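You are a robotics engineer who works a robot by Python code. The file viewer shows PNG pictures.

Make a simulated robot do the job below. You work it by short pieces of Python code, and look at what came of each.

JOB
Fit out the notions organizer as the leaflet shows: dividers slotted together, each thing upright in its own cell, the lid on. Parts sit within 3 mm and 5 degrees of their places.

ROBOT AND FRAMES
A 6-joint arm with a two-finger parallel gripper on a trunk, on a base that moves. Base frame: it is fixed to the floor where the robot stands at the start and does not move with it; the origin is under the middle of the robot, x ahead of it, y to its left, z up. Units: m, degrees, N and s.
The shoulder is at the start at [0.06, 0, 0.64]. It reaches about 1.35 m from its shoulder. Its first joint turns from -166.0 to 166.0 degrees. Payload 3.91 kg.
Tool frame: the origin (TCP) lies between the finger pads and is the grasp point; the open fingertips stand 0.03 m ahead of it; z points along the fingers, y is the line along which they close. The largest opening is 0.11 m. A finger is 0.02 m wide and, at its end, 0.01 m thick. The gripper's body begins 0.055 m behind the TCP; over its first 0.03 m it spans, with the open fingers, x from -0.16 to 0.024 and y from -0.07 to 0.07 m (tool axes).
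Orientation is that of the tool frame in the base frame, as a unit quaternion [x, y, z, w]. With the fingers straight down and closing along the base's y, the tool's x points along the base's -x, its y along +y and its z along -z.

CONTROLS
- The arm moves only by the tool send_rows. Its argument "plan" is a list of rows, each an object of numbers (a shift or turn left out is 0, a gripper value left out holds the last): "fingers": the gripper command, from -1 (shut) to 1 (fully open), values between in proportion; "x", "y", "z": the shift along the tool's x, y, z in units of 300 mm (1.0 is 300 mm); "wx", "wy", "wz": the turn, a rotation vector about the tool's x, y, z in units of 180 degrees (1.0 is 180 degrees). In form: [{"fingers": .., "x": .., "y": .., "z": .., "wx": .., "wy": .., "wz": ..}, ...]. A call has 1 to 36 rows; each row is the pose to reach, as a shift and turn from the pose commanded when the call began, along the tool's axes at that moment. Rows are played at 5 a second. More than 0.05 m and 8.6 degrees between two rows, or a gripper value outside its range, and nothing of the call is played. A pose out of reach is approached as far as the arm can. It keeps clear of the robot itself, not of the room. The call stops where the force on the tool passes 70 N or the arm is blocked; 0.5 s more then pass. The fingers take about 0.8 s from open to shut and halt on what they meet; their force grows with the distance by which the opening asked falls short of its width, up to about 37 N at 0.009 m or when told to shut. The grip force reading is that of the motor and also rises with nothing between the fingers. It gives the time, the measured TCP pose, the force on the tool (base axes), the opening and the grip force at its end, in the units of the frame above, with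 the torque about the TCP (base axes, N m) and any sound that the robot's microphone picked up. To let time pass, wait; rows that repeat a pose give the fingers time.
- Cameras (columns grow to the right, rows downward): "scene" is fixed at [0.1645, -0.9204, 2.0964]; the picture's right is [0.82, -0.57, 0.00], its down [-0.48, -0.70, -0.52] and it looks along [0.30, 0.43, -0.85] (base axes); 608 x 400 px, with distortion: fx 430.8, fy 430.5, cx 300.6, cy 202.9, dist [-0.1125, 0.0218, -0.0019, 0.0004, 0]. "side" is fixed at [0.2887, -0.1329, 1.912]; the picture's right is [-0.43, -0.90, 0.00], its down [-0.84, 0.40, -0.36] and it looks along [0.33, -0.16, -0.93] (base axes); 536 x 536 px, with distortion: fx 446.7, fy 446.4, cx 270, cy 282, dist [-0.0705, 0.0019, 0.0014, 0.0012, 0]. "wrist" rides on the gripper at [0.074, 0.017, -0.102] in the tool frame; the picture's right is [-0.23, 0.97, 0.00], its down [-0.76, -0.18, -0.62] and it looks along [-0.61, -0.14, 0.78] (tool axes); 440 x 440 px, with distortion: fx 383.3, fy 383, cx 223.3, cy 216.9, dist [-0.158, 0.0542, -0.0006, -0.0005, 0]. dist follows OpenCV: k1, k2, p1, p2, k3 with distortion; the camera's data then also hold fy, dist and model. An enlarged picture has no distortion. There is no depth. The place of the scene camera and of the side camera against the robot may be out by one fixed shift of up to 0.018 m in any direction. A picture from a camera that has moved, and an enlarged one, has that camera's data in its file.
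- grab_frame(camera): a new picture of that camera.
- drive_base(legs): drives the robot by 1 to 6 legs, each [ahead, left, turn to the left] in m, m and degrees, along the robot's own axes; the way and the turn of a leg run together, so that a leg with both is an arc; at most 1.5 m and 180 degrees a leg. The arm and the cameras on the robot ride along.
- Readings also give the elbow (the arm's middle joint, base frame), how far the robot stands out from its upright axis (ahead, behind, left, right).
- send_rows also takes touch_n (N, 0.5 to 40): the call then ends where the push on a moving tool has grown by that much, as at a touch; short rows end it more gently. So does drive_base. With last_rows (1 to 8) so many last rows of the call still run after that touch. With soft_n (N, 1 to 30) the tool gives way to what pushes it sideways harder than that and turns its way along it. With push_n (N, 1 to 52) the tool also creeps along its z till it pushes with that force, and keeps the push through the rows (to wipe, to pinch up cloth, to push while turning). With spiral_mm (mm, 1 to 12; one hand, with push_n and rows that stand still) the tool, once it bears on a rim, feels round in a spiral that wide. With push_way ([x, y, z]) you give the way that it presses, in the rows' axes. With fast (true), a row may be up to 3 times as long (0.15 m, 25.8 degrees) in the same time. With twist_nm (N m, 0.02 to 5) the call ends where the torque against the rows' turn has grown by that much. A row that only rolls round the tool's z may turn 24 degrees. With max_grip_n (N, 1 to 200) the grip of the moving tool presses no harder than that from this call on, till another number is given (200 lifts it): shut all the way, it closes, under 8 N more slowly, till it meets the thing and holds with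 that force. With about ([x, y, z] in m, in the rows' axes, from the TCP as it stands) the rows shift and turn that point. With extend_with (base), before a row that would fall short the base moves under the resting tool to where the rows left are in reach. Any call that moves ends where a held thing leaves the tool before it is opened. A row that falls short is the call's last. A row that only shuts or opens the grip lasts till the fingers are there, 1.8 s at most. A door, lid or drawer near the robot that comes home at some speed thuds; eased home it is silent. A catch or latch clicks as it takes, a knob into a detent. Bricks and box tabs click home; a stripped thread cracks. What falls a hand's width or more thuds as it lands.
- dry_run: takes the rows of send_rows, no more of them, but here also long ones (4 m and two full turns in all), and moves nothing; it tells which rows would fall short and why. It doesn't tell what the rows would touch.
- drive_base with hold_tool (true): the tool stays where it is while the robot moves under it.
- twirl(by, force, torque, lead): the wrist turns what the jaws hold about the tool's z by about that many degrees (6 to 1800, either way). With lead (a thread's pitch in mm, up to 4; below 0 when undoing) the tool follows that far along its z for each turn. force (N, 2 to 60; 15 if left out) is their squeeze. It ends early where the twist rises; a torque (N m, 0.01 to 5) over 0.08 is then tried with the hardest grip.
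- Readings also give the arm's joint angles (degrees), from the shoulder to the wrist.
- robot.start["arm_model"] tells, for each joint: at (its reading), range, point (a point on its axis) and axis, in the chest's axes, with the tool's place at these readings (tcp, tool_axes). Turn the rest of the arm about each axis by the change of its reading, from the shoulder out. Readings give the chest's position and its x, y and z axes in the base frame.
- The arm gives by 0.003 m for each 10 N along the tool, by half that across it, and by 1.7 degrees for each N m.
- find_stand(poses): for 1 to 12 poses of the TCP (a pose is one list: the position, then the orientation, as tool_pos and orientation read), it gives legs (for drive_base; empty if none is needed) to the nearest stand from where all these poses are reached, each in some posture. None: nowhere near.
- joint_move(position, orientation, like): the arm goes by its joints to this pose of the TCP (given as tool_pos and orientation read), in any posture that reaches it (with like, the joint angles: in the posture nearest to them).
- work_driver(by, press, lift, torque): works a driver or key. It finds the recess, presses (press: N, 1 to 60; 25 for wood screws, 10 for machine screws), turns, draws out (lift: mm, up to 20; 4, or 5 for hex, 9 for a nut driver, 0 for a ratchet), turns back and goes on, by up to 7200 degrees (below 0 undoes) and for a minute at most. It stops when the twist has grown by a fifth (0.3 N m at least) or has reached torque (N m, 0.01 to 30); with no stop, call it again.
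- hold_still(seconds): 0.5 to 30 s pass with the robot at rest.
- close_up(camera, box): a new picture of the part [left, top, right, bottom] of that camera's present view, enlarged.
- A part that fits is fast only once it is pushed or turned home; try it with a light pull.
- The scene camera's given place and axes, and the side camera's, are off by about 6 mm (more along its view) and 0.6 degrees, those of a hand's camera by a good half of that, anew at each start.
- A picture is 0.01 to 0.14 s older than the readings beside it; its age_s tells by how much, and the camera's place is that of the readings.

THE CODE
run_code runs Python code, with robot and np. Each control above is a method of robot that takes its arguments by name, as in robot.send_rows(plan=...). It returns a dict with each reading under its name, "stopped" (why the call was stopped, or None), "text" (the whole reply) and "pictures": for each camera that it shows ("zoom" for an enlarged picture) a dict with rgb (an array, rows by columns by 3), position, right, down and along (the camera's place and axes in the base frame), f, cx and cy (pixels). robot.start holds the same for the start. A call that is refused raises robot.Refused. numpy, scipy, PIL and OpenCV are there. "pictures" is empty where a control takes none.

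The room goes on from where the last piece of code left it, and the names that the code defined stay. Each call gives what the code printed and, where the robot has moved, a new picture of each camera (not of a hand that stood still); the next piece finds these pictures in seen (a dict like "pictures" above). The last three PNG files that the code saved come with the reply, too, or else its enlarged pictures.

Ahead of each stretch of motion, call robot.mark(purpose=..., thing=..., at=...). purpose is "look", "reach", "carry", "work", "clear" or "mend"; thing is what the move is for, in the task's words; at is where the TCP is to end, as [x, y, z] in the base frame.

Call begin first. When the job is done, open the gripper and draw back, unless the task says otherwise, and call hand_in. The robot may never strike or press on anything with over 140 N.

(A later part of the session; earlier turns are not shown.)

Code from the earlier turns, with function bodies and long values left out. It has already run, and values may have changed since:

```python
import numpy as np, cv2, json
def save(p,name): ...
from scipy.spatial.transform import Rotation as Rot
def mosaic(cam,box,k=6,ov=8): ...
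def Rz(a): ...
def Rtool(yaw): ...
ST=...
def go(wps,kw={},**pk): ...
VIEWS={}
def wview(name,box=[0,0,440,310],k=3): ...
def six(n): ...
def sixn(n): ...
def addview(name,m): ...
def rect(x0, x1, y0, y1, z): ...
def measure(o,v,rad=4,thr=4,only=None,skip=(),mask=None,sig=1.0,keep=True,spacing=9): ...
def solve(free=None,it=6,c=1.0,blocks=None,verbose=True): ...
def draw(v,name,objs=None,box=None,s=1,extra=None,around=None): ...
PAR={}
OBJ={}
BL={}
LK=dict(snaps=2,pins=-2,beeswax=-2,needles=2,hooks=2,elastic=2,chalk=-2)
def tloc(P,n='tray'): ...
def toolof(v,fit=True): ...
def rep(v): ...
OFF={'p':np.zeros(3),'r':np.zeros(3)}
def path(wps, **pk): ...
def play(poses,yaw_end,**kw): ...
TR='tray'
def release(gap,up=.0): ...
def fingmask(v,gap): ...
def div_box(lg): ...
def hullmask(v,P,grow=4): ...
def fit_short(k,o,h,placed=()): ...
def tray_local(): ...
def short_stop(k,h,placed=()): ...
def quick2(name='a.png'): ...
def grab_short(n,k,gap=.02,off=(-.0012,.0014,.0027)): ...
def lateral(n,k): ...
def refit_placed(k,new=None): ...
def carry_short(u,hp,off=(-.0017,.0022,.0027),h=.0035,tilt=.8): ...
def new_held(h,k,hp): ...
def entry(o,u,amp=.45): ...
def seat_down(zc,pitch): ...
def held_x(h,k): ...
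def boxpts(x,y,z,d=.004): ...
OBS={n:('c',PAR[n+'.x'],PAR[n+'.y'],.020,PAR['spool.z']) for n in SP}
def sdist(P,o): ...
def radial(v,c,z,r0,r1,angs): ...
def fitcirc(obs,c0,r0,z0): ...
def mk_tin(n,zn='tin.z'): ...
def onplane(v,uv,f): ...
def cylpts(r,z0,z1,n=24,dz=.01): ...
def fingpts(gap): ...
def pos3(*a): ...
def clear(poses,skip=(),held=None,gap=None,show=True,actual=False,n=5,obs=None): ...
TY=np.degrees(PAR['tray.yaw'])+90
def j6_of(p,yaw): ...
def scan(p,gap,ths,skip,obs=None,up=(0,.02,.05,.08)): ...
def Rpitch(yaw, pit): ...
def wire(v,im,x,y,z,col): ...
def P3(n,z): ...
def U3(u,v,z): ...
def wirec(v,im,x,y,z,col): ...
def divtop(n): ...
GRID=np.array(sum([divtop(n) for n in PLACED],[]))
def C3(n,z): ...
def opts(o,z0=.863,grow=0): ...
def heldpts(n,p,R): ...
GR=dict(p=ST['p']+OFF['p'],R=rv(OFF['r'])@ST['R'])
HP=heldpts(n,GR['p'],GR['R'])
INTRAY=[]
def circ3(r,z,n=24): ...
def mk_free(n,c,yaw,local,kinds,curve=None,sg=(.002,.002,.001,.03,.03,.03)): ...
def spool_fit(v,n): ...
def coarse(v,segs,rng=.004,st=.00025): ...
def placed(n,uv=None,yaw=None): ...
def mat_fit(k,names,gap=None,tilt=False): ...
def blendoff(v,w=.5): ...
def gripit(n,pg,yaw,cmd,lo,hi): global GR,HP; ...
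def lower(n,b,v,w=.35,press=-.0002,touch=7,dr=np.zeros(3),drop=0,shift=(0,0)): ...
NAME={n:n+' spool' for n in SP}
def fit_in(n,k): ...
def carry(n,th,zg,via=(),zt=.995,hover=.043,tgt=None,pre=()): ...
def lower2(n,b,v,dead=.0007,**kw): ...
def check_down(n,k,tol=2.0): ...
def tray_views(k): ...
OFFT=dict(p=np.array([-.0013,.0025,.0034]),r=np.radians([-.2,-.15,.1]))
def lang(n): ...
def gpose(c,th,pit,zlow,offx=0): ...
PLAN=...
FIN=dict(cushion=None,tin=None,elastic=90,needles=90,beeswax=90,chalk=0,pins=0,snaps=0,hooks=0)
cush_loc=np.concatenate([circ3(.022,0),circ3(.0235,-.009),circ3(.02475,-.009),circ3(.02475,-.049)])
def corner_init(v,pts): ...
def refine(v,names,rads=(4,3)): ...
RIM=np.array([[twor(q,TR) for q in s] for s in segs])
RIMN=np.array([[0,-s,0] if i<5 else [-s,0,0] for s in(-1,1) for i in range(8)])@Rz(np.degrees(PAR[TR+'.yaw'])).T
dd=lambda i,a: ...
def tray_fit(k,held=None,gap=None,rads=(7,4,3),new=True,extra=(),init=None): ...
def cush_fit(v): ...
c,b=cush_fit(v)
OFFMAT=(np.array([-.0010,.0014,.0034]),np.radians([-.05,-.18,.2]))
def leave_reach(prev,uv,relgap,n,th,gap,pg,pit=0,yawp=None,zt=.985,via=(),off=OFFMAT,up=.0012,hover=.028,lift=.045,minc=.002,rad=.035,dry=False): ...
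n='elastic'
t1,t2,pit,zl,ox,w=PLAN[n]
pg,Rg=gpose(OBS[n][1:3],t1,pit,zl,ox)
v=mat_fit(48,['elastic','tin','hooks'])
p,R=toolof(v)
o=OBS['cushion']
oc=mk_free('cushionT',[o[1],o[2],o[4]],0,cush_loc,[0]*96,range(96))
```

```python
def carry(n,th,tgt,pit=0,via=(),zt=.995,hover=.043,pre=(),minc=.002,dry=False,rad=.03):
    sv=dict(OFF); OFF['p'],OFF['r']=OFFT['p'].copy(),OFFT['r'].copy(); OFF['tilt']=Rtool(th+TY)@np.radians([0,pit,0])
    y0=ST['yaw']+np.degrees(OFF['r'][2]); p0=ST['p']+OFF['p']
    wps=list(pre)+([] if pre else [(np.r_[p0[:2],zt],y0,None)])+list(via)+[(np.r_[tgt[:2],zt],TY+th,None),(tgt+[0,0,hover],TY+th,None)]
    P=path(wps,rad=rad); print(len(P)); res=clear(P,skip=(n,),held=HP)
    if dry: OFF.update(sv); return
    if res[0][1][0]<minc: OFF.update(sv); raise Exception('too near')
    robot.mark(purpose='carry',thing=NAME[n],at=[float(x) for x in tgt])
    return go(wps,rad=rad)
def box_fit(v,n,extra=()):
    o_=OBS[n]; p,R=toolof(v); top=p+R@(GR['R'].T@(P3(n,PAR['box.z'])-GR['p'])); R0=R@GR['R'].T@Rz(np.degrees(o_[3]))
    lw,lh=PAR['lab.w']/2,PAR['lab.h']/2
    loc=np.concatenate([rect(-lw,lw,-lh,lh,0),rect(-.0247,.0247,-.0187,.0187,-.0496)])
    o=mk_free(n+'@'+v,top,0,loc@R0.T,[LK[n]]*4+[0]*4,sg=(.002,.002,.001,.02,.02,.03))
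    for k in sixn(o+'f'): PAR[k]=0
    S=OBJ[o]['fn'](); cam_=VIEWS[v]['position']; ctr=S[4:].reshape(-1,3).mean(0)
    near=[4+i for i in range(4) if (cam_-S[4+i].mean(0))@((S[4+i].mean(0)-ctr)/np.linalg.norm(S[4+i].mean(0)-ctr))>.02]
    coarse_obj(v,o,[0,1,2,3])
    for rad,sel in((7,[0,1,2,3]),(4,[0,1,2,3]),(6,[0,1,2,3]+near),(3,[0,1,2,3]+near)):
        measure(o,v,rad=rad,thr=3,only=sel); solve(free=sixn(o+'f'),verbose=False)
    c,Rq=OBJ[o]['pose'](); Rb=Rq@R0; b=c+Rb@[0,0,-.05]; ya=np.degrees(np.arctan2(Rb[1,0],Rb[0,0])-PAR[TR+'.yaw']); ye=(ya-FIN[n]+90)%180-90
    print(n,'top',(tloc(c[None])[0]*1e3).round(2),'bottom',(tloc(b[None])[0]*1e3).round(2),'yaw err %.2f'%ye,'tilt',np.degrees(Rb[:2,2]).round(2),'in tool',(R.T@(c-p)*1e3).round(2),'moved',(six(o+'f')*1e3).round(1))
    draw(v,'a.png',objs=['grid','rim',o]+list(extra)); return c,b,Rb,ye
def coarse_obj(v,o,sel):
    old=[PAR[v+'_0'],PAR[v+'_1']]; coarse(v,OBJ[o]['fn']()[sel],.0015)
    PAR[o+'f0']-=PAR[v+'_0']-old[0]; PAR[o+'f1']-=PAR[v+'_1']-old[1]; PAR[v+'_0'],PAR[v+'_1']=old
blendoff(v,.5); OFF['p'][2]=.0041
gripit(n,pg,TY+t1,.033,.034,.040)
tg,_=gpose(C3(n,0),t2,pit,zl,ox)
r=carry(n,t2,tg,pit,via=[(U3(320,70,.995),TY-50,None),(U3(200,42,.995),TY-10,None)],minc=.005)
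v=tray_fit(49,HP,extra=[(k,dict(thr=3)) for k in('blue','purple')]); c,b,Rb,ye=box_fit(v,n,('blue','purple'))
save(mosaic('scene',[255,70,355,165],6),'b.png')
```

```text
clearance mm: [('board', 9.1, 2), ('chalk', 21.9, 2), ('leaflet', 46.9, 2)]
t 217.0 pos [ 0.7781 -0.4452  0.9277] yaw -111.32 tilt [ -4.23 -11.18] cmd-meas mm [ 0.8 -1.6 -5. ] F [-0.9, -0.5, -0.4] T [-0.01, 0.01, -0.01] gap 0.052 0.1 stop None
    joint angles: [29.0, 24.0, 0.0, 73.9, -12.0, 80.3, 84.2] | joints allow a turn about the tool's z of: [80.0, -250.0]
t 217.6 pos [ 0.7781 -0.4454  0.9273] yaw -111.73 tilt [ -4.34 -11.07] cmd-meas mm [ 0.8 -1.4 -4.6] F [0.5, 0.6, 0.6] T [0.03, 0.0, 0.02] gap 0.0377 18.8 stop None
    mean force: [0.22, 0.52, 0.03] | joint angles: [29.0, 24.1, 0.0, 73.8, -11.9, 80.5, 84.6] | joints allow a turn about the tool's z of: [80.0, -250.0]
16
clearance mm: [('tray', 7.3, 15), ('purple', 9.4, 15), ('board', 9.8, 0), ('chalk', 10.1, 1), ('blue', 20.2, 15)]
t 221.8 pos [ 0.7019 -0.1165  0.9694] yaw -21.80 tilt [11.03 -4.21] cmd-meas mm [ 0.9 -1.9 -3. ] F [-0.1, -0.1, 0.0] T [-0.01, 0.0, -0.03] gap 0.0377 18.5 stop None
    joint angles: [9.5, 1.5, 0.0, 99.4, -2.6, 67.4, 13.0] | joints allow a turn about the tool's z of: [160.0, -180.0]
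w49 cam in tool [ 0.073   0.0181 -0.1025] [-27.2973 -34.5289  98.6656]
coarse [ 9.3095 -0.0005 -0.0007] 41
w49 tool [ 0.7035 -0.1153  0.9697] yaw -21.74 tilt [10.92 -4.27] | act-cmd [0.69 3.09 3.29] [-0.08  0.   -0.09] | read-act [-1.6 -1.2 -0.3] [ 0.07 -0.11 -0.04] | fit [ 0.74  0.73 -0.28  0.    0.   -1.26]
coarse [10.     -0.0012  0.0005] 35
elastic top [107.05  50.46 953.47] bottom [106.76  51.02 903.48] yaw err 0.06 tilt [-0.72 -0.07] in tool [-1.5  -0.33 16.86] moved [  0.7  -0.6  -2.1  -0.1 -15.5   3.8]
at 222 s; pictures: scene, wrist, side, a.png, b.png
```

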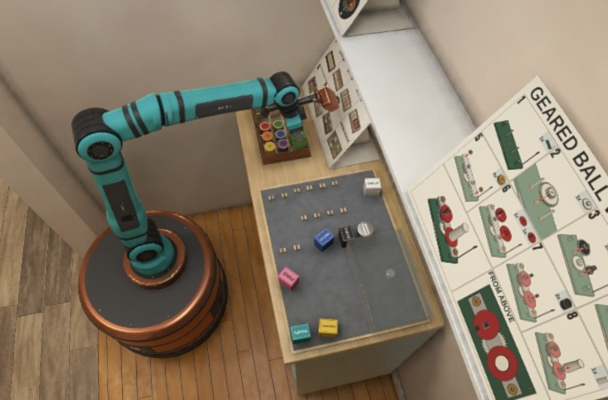

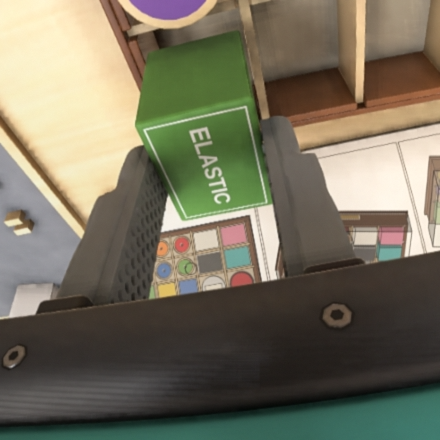

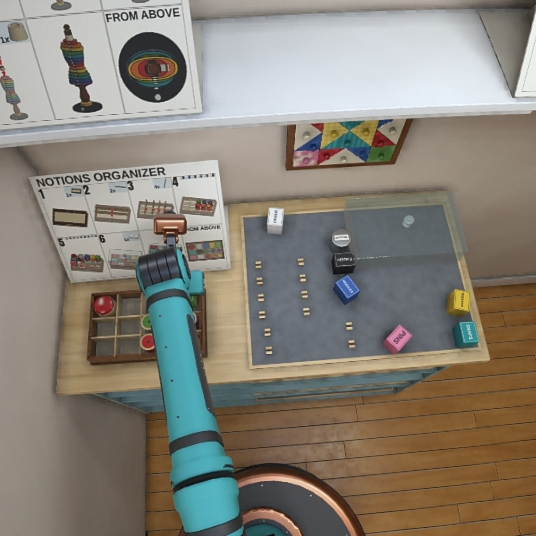

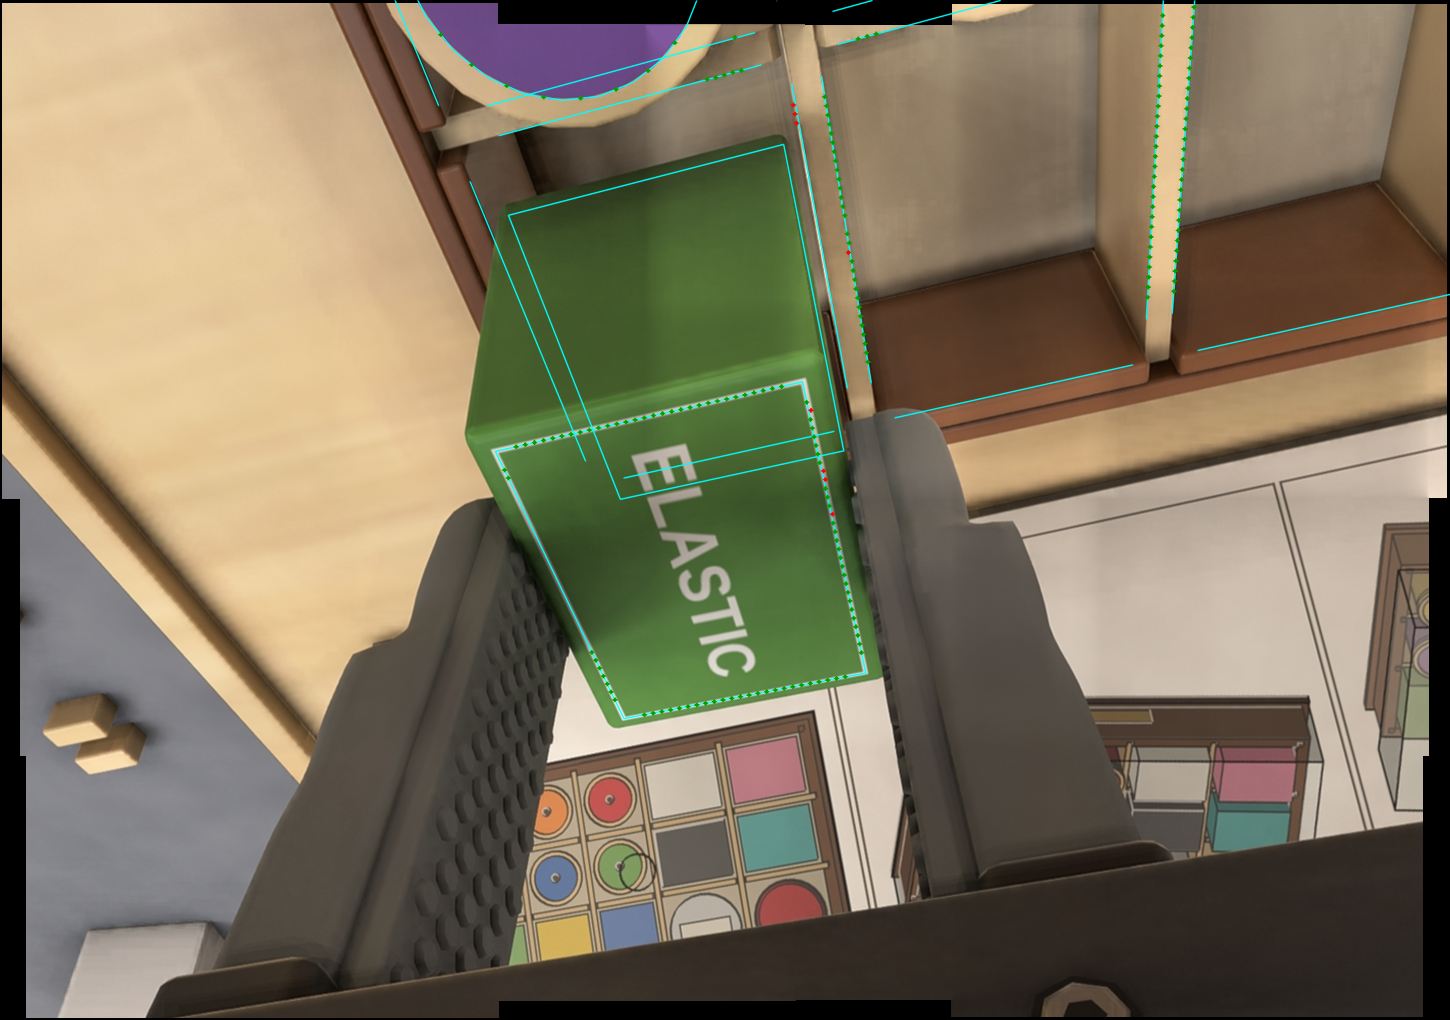

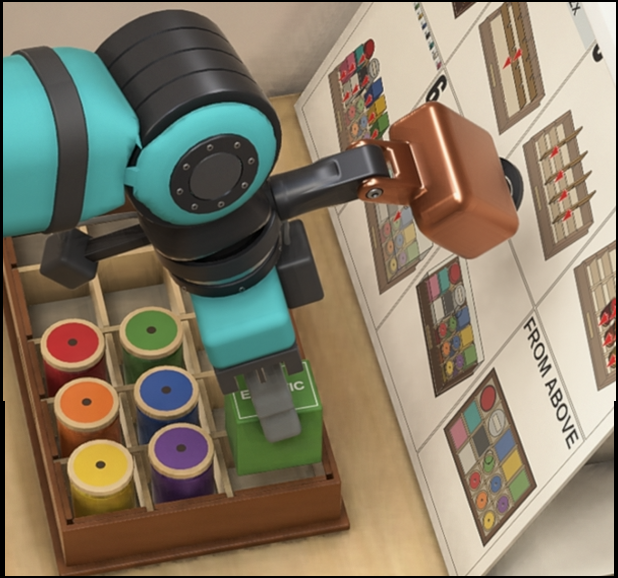

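```python
def box_fit(v,n,extra=(),sig=2.5):
    o_=OBS[n]; p,R=toolof(v); top=p+R@(GR['R'].T@(P3(n,PAR['box.z'])-GR['p'])); R0=R@GR['R'].T@Rz(np.degrees(o_[3]))
    lw,lh=PAR['lab.w']/2,PAR['lab.h']/2
    loc=np.concatenate([rect(-lw,lw,-lh,lh,0),rect(-.0247,.0247,-.0187,.0187,-.0494)])
    o=mk_free(n+'@'+v,top,0,loc@R0.T,[LK[n]]*4+[0]*4,sg=(.002,.002,.0007,.01,.01,.03))
    for k in sixn(o+'f'): PAR[k]=0
    S=OBJ[o]['fn'](); cam_=VIEWS[v]['position']; ctr=S[4:].reshape(-1,3).mean(0)
    near=[4+i for i in range(4) if (cam_-S[4+i].mean(0))@((S[4+i].mean(0)-ctr)/np.linalg.norm(S[4+i].mean(0)-ctr))>.01]
    for rad,sel in((14,[0,1,2,3]),(7,[0,1,2,3]),(9,[0,1,2,3]+near),(5,[0,1,2,3]+near)):
        measure(o,v,rad=rad,thr=1.5,only=sel,sig=sig); solve(free=sixn(o+'f'),verbose=False)
    c,Rq=OBJ[o]['pose'](); Rb=Rq@R0; b=c+Rb@[0,0,-.05]; ya=np.degrees(np.arctan2(Rb[1,0],Rb[0,0])-PAR[TR+'.yaw']); ye=(ya-FIN[n]+90)%180-90
    print(n,'top',(tloc(c[None])[0]*1e3).round(2),'bottom',(tloc(b[None])[0]*1e3).round(2),'yaw err %.2f'%ye,'tilt',np.degrees(Rb[:2,2]).round(2),'in tool',(R.T@(c-p)*1e3).round(2),'moved',(six(o+'f')*1e3).round(1))
    draw(v,'a.png',objs=['grid','rim',o]+list(extra)); return c,b,Rb,ye
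c,b,Rb,ye=box_fit(v,n,('blue','purple'))
p,R=toolof(v); print(tloc(p[None])*1e3, tloc(tg[None])*1e3)
```

```text
elastic top [106.77  48.93 955.24] bottom [106.27  48.47 905.24] yaw err 0.53 tilt [ 0.29 -0.72] in tool [-0.37 -0.06 14.82] moved [-0.6  0.2 -0.4 11.3  1.9 12. ]
[[106.7205  45.5352 969.671 ]] [[108.      43.9041 926.7809]]
at 222 s; pictures: a.png
```

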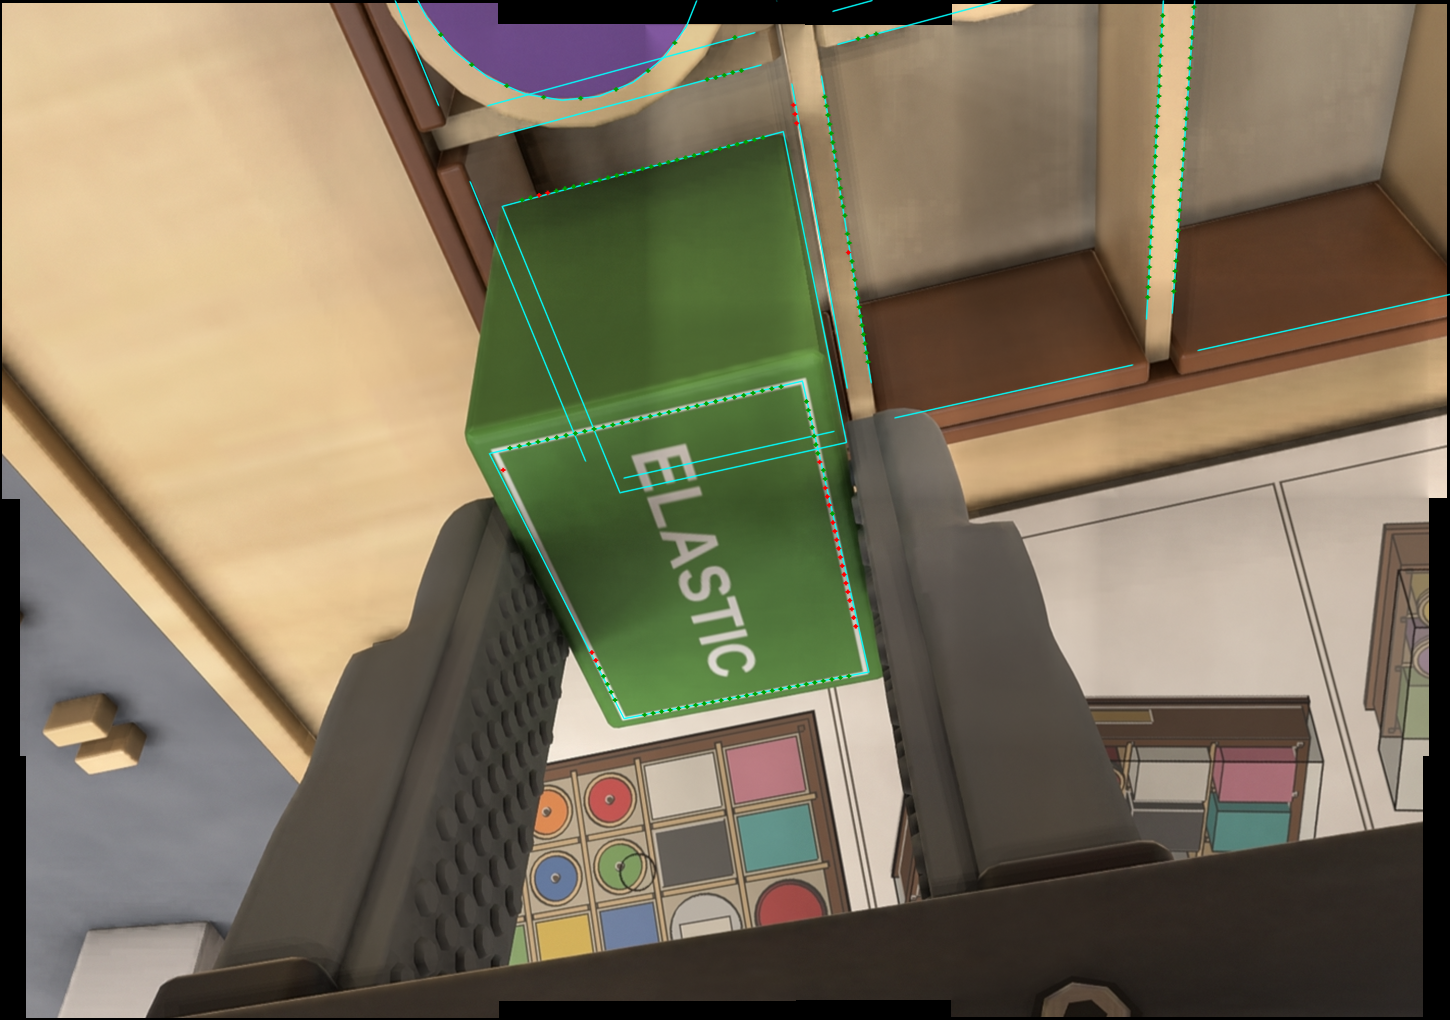

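```python
addview('c49',mosaic('scene',[265,105,325,160],6)); o=n+'@'+v
draw('c49','b.png',objs=[o,'grid','purple'],box=[100,40,380,300],s=4); print(VIEWS['c49']['rgb'].shape)
```

```text
(400, 613, 3)
at 222 s; pictures: b.png
```

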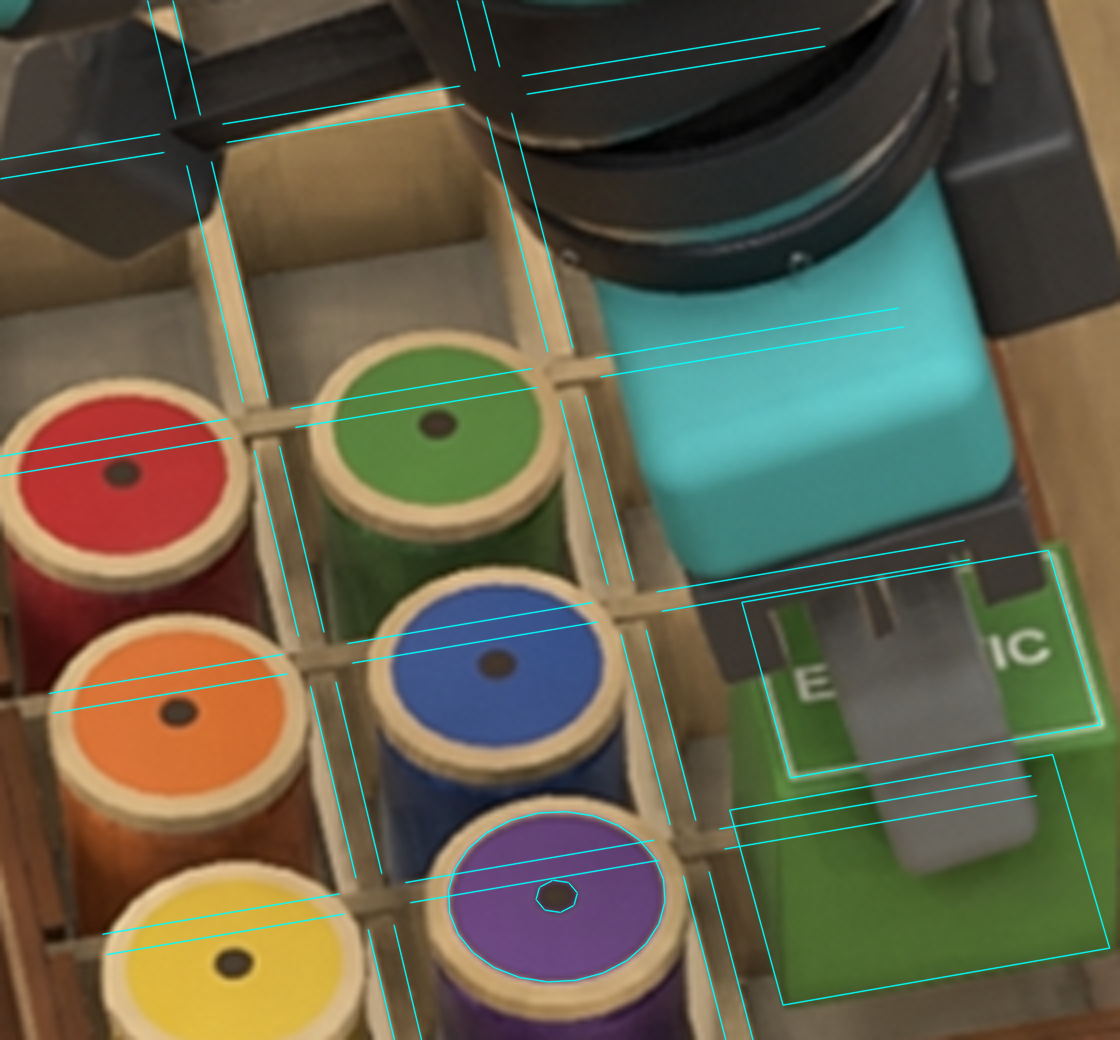

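```python
r=lower(n,b+[.0002,0,0],v,w=.5,shift=(-.5,0),press=.0006,touch=6)
v=tray_fit(50,HP,extra=[(k,dict(thr=3)) for k in('blue','purple')]); c,b,Rb,ye=box_fit(v,n,('blue','purple'))
```

```text
correction [ -0.09  -0.67 -43.07]
t 224.3 pos [ 0.7009 -0.1168  0.9272] yaw -21.79 tilt [11.   -4.32] cmd-meas mm [ 1.8 -2.3 -3.9] F [-0.1, -0.1, 2.9] T [0.0, -0.05, -0.02] gap 0.0377 19.0 stop None
    joint angles: [9.6, 2.0, 0.0, 103.3, -2.7, 62.9, 13.1] | joints allow a turn about the tool's z of: [160.0, -180.0]
w50 cam in tool [ 0.0734  0.0169 -0.1019] [-27.4892 -34.5736  98.7115]
coarse [ 9.2982 -0.0012 -0.0005] 38
w50 tool [ 0.7026 -0.1168  0.9275] yaw -21.64 tilt [11.08 -4.33] | act-cmd [-0.1   2.25  4.2 ] [-0.16 -0.15  0.  ] | read-act [-1.7  0.  -0.3] [ 0.04  0.07 -0.15] | fit [1.25 0.4  0.18 0.   0.   0.88]
elastic top [108.56  49.04 912.73] bottom [108.16  48.95 862.73] yaw err 0.65 tilt [-0.08 -0.46] in tool [-0.61 -0.12 15.24] moved [-0.3  0.  -0.7  8.  -1.7 12.4]
at 224 s; pictures: scene, wrist, side, a.png
```

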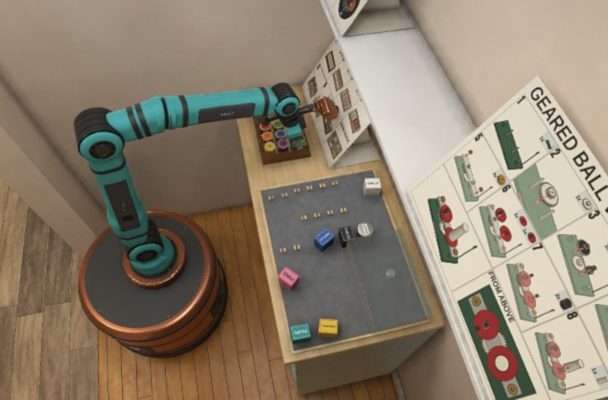

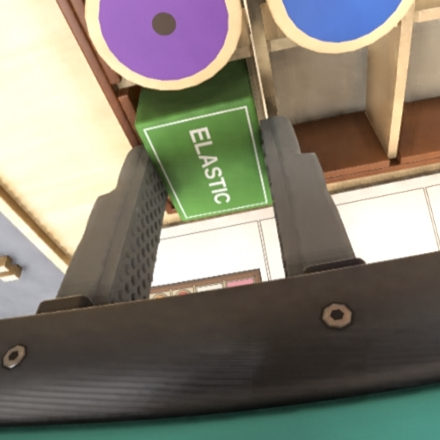

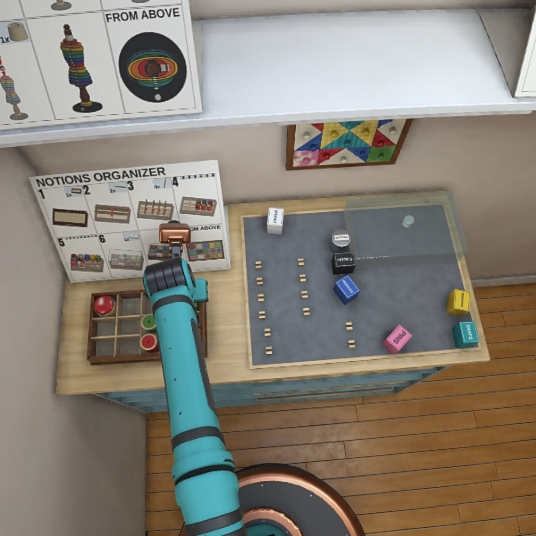

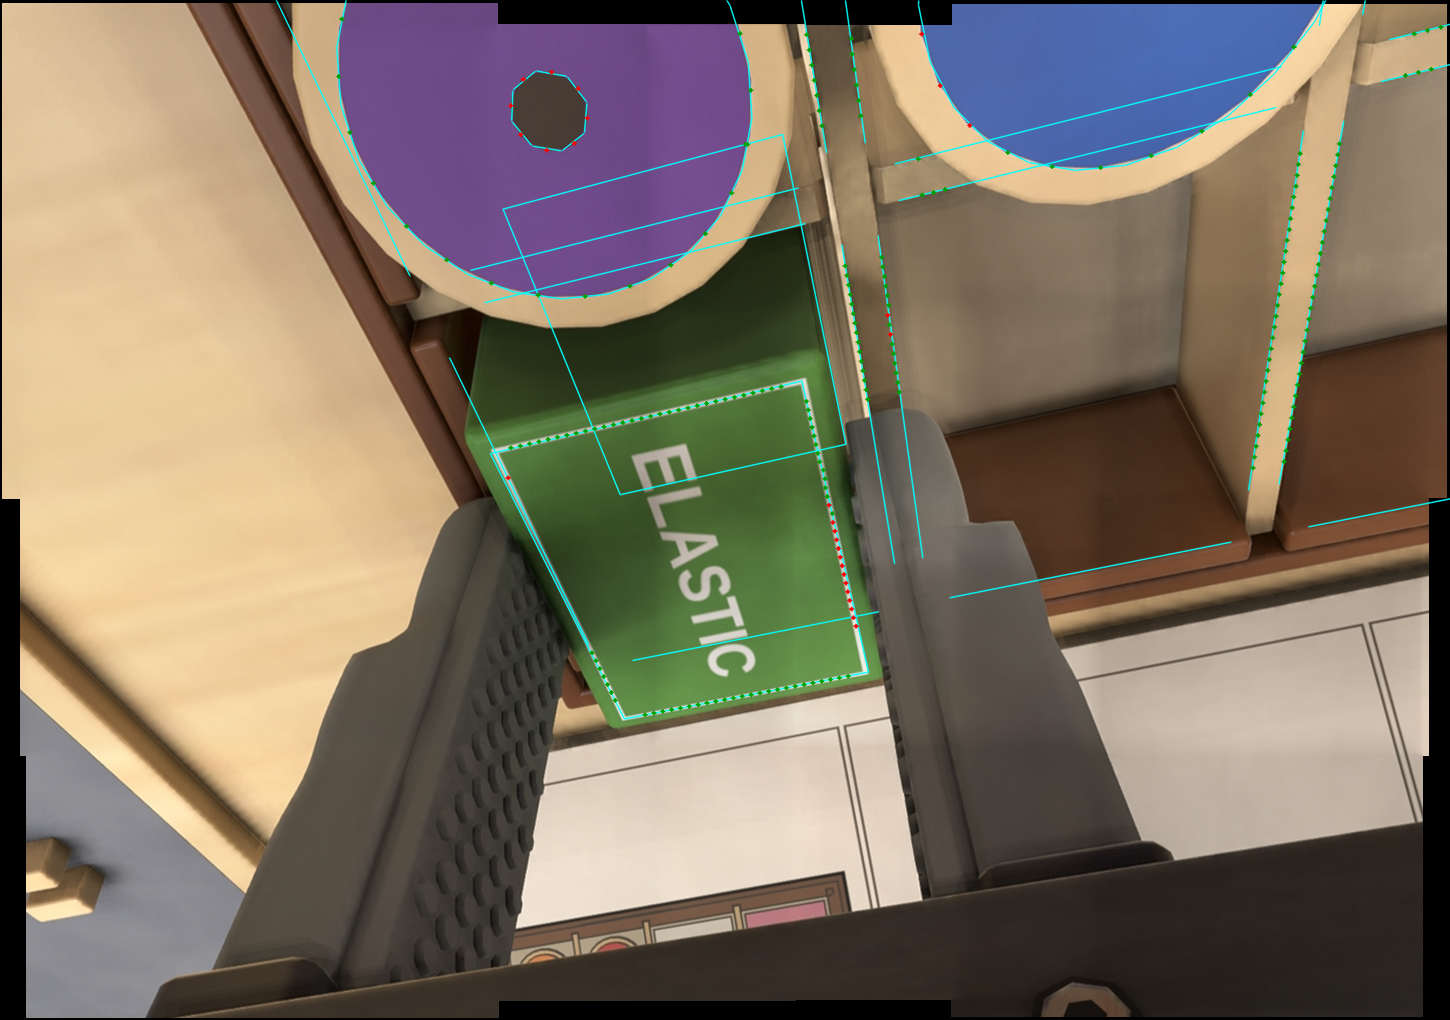

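```python
n='needles'; t1,t2,pit,zl,ox,w=PLAN[n]; pg,Rg=gpose(OBS[n][1:3],t1,pit,zl,ox)
r=leave_reach('elastic',(108.4,49),.045,n,t1,.052,pg,pit,yawp=90,up=.0008,minc=.008)
v=mat_fit(51,['needles','hooks','tin'])
p,R=toolof(v); print('err',(p-pg)*1e3,np.degrees(Rot.from_matrix(R@Rg.T).as_rotvec()))
tray_views(51); fit_in('elastic',51); draw('s51','b.png',objs=['elastic'])
```

```text
13
clearance mm: [('needles', 16.9, 12), ('blue', 27.8, 0), ('purple', 29.7, 0), ('leaflet', 30.3, 0), ('hooks', 32.6, 12)]
t 225.0 pos [ 0.7016 -0.1169  0.9273] yaw -21.79 tilt [11.   -4.32] cmd-meas mm [ 1.1 -2.2 -3.2] F [0.3, 0.1, -0.4] T [-0.03, 0.01, 0.01] gap 0.0448 0.0 stop None
    joint angles: [9.7, 2.0, 0.0, 103.4, -2.7, 62.8, 13.1] | joints allow a turn about the tool's z of: [160.0, -180.0]
t 228.6 pos [ 0.5606 -0.478   0.9554] yaw 7.05 tilt [11.9  1.3] cmd-meas mm [ 0.5 -0.1 -4. ] F [0.1, -1.0, -0.2] T [-0.01, 0.0, 0.04] gap 0.0516 0.0 stop None
    joint angles: [46.6, 6.8, 0.0, 94.8, 10.2, 71.3, -56.3] | joints allow a turn about the tool's z of: [220.0, -110.0]
w51 cam in tool [ 0.0746  0.0175 -0.1025] [-27.5203 -34.4648  98.8304]
coarse [10.     -0.0007 -0.0012] 91
w51 tool [ 0.5615 -0.4769  0.9551] yaw 7.07 tilt [11.92  1.43] | act-cmd [0.4  1.2  3.74] [-0.12 -0.29  0.16] | read-act [-0.9 -1.1  0.3] [-0.12  0.02 -0.04] | fit [ 1.71  0.78 -0.62  0.    0.   -0.2 ]
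err [ 1.3983 -0.1957 28.3441] [-0.0312 -0.1043 -0.025 ]
elastic at [108.54  48.99] off [0.54 0.99] z 912.66 yaw 89.90
at 229 s; pictures: scene, wrist, side, a.png, b.png
```

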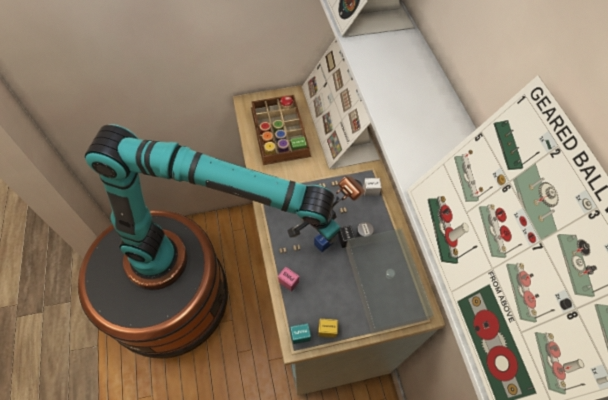

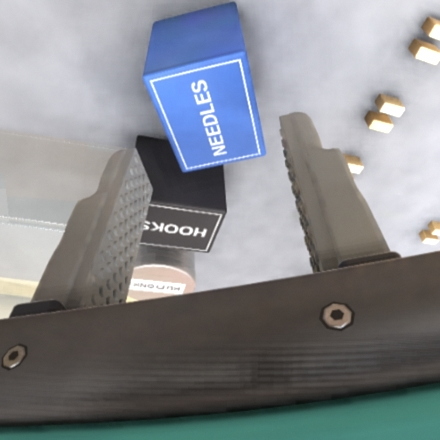

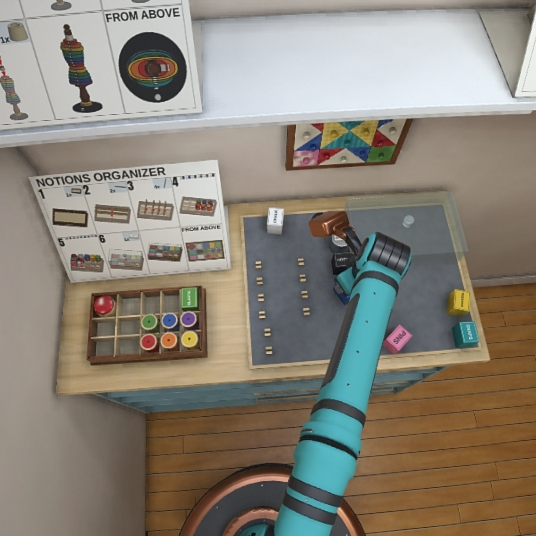

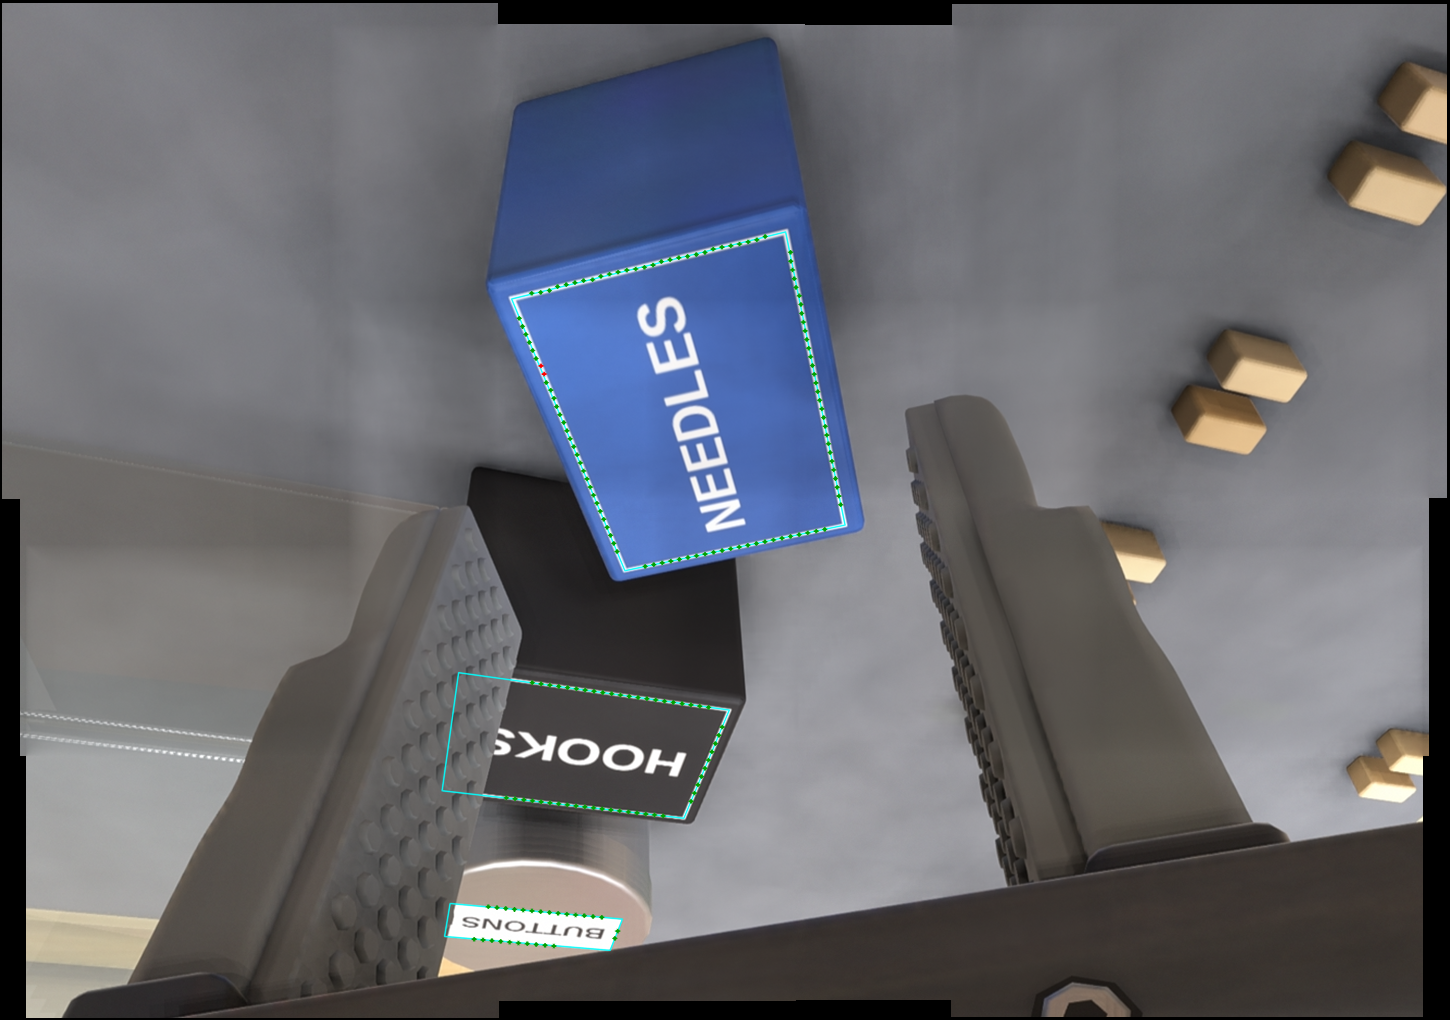

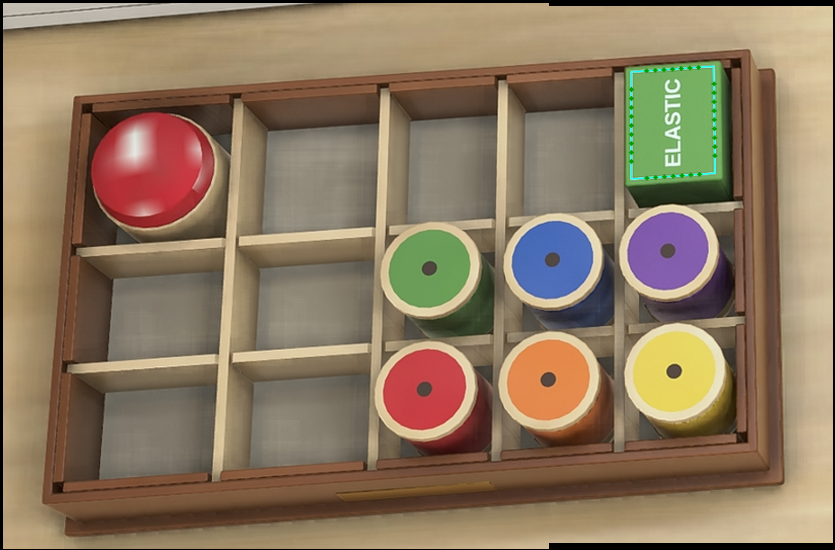

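```python
blendoff(v,.6); OFF['p'][2]=.0039
gripit(n,pg,TY+t1,.033,.034,.040)
tg,_=gpose(C3(n,0),t2,pit,zl,ox)
OFFT=dict(p=np.array([-.0004,.0025,.0035]),r=np.radians([-.12,-.1,.05]))
r=carry(n,t2,tg,pit,minc=.005)
v=tray_fit(52,HP,extra=[(k,dict(thr=3)) for k in('green',)]); c,b,Rb,ye=box_fit(v,n,('green',))
```

```text
clearance mm: [('hooks', 25.8, 1), ('lid', 38.5, 0), ('tin', 82.7, 1)]
t 229.8 pos [ 0.5589 -0.4774  0.9262] yaw 7.05 tilt [11.9  1.3] cmd-meas mm [ 1.3 -0.5 -3.3] F [0.2, -0.1, -0.2] T [-0.02, -0.01, -0.02] gap 0.0516 0.0 stop None
    joint angles: [46.6, 7.1, 0.0, 97.4, 10.4, 68.4, -56.9] | joints allow a turn about the tool's z of: [230.0, -110.0]
t 230.3 pos [ 0.559  -0.4778  0.9263] yaw 7.04 tilt [11.9   1.42] cmd-meas mm [ 1.2 -0.1 -3.4] F [-0.4, 0.3, 0.0] T [-0.03, -0.01, 0.0] gap 0.0377 17.9 stop None
    mean force: [-0.02, -0.43, 0.31] | joint angles: [46.6, 7.1, 0.0, 97.3, 10.4, 68.5, -56.9] | joints allow a turn about the tool's z of: [230.0, -110.0]
16
clearance mm: [('tray', 7.4, 15), ('green', 9.6, 15), ('purple', 16.6, 11), ('blue', 16.8, 12), ('elastic', 18.3, 11)]
t 234.5 pos [ 0.7342 -0.0263  0.9695] yaw -21.55 tilt [10.99 -4.41] cmd-meas mm [ 3.  -2.8 -3.2] F [-0.7, -0.2, -1.0] T [0.0, 0.03, 0.0] gap 0.0377 18.8 stop None
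    joint angles: [0.9, 3.8, 0.0, 96.9, -4.6, 68.1, 22.0] | joints allow a turn about the tool's z of: [150.0, -190.0]
w52 cam in tool [ 0.0743  0.0183 -0.1022] [-27.2794 -34.527   98.8588]
coarse [ 8.7457 -0.0022  0.0003] 49
w52 tool [ 0.7359 -0.0255  0.9699] yaw -21.61 tilt [10.9  -4.41] | act-cmd [-1.24  3.61  3.57] [-0.15  0.08 -0.04] | read-act [-1.7 -0.8 -0.4] [-0.02 -0.09  0.06] | fit [ 2.03 -0.26  0.42  0.    0.   -0.29]
needles top [ 11.39  46.02 955.84] bottom [ 11.04  45.47 905.84] yaw err 0.61 tilt [ 0.43 -0.6 ] in tool [-0.36 -0.09 14.4 ] moved [-0.7  0.2  0.1 11.5  4.2 12.3]
at 235 s; pictures: scene, wrist, side, a.png
```

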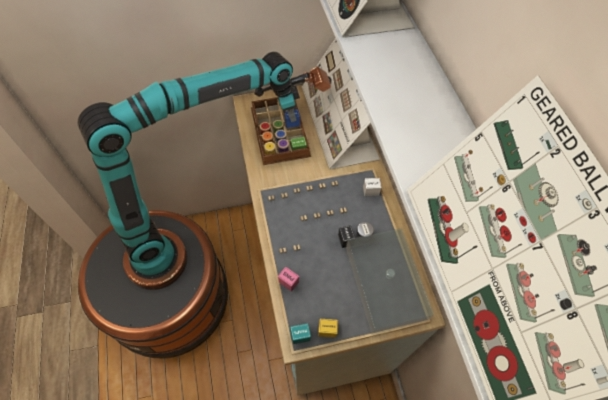

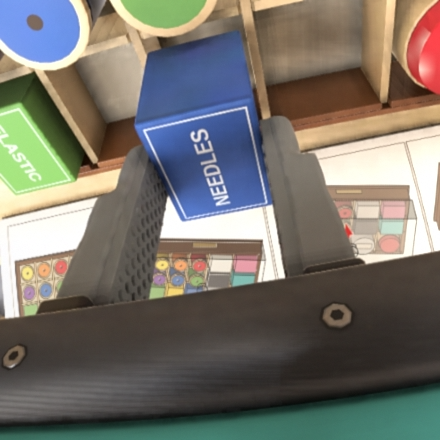

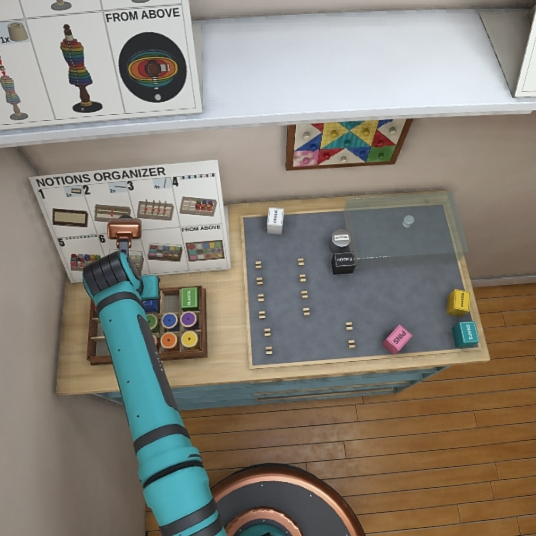

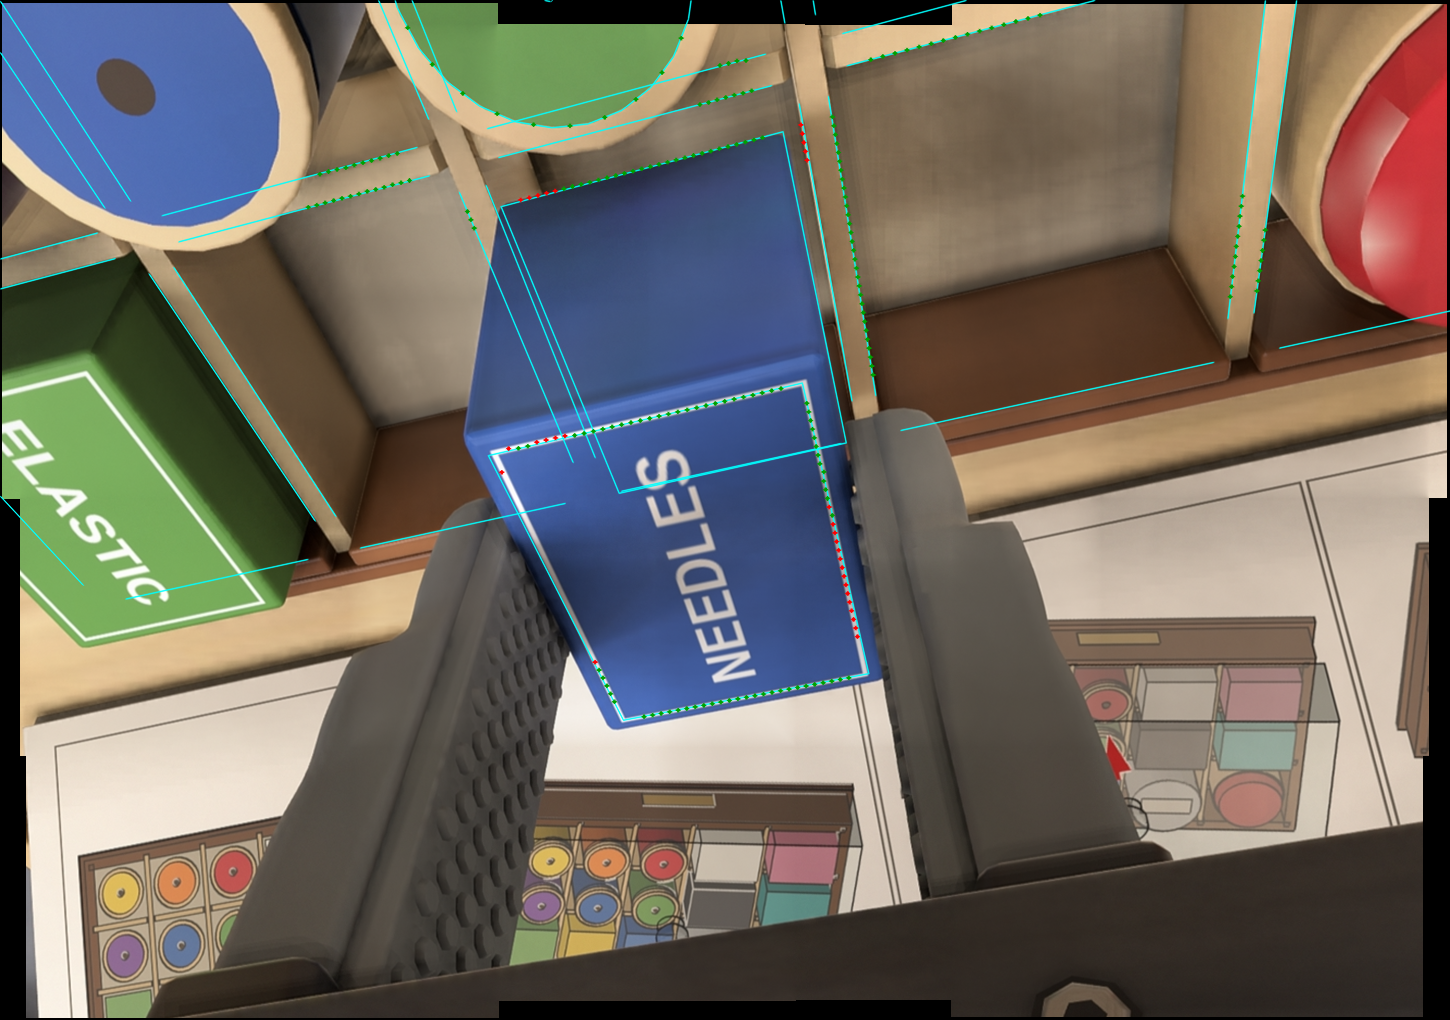

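```python
r=lower(n,np.r_[U3(11.3,46.2,0)[:2],b[2]-.0003],v,w=.5,shift=(-.5,0),press=.0006,touch=6)
v=tray_fit(53,HP,extra=[(k,dict(thr=3)) for k in('green',)]); c,b,Rb,ye=box_fit(v,n,('green',))
```

```text
correction [  1.18  -0.29 -43.37]
t 237.1 pos [ 0.7371 -0.0282  0.9274] yaw -21.56 tilt [11.02 -4.3 ] cmd-meas mm [ 1.2 -1.2 -4.5] F [-1.0, 0.7, 2.9] T [0.04, -0.06, 0.02] gap 0.0377 18.0 stop None
    joint angles: [1.1, 4.5, 0.0, 100.5, -4.7, 63.7, 22.2] | joints allow a turn about the tool's z of: [150.0, -190.0]
w53 cam in tool [ 0.0744  0.0179 -0.1016] [-27.396  -34.7351  98.7802]
coarse [ 9.1625 -0.0007  0.    ] 52
w53 tool [ 0.7377 -0.0276  0.9271] yaw -21.54 tilt [11.07 -4.44] | act-cmd [-0.61  1.78  4.22] [-0.19 -0.09  0.03] | read-act [-0.6 -0.6  0.3] [0.14 0.06 0.  ] | fit [0.83 0.08 0.02 0.   0.   0.79]
needles top [ 12.85  49.36 912.19] bottom [ 12.63  49.56 862.19] yaw err 0.40 tilt [-0.31 -0.15] in tool [-0.98 -0.25 15.48] moved [-0.  -0.3 -0.9  4.2 -5.7  7.5]
at 237 s; pictures: scene, wrist, side, a.png
```

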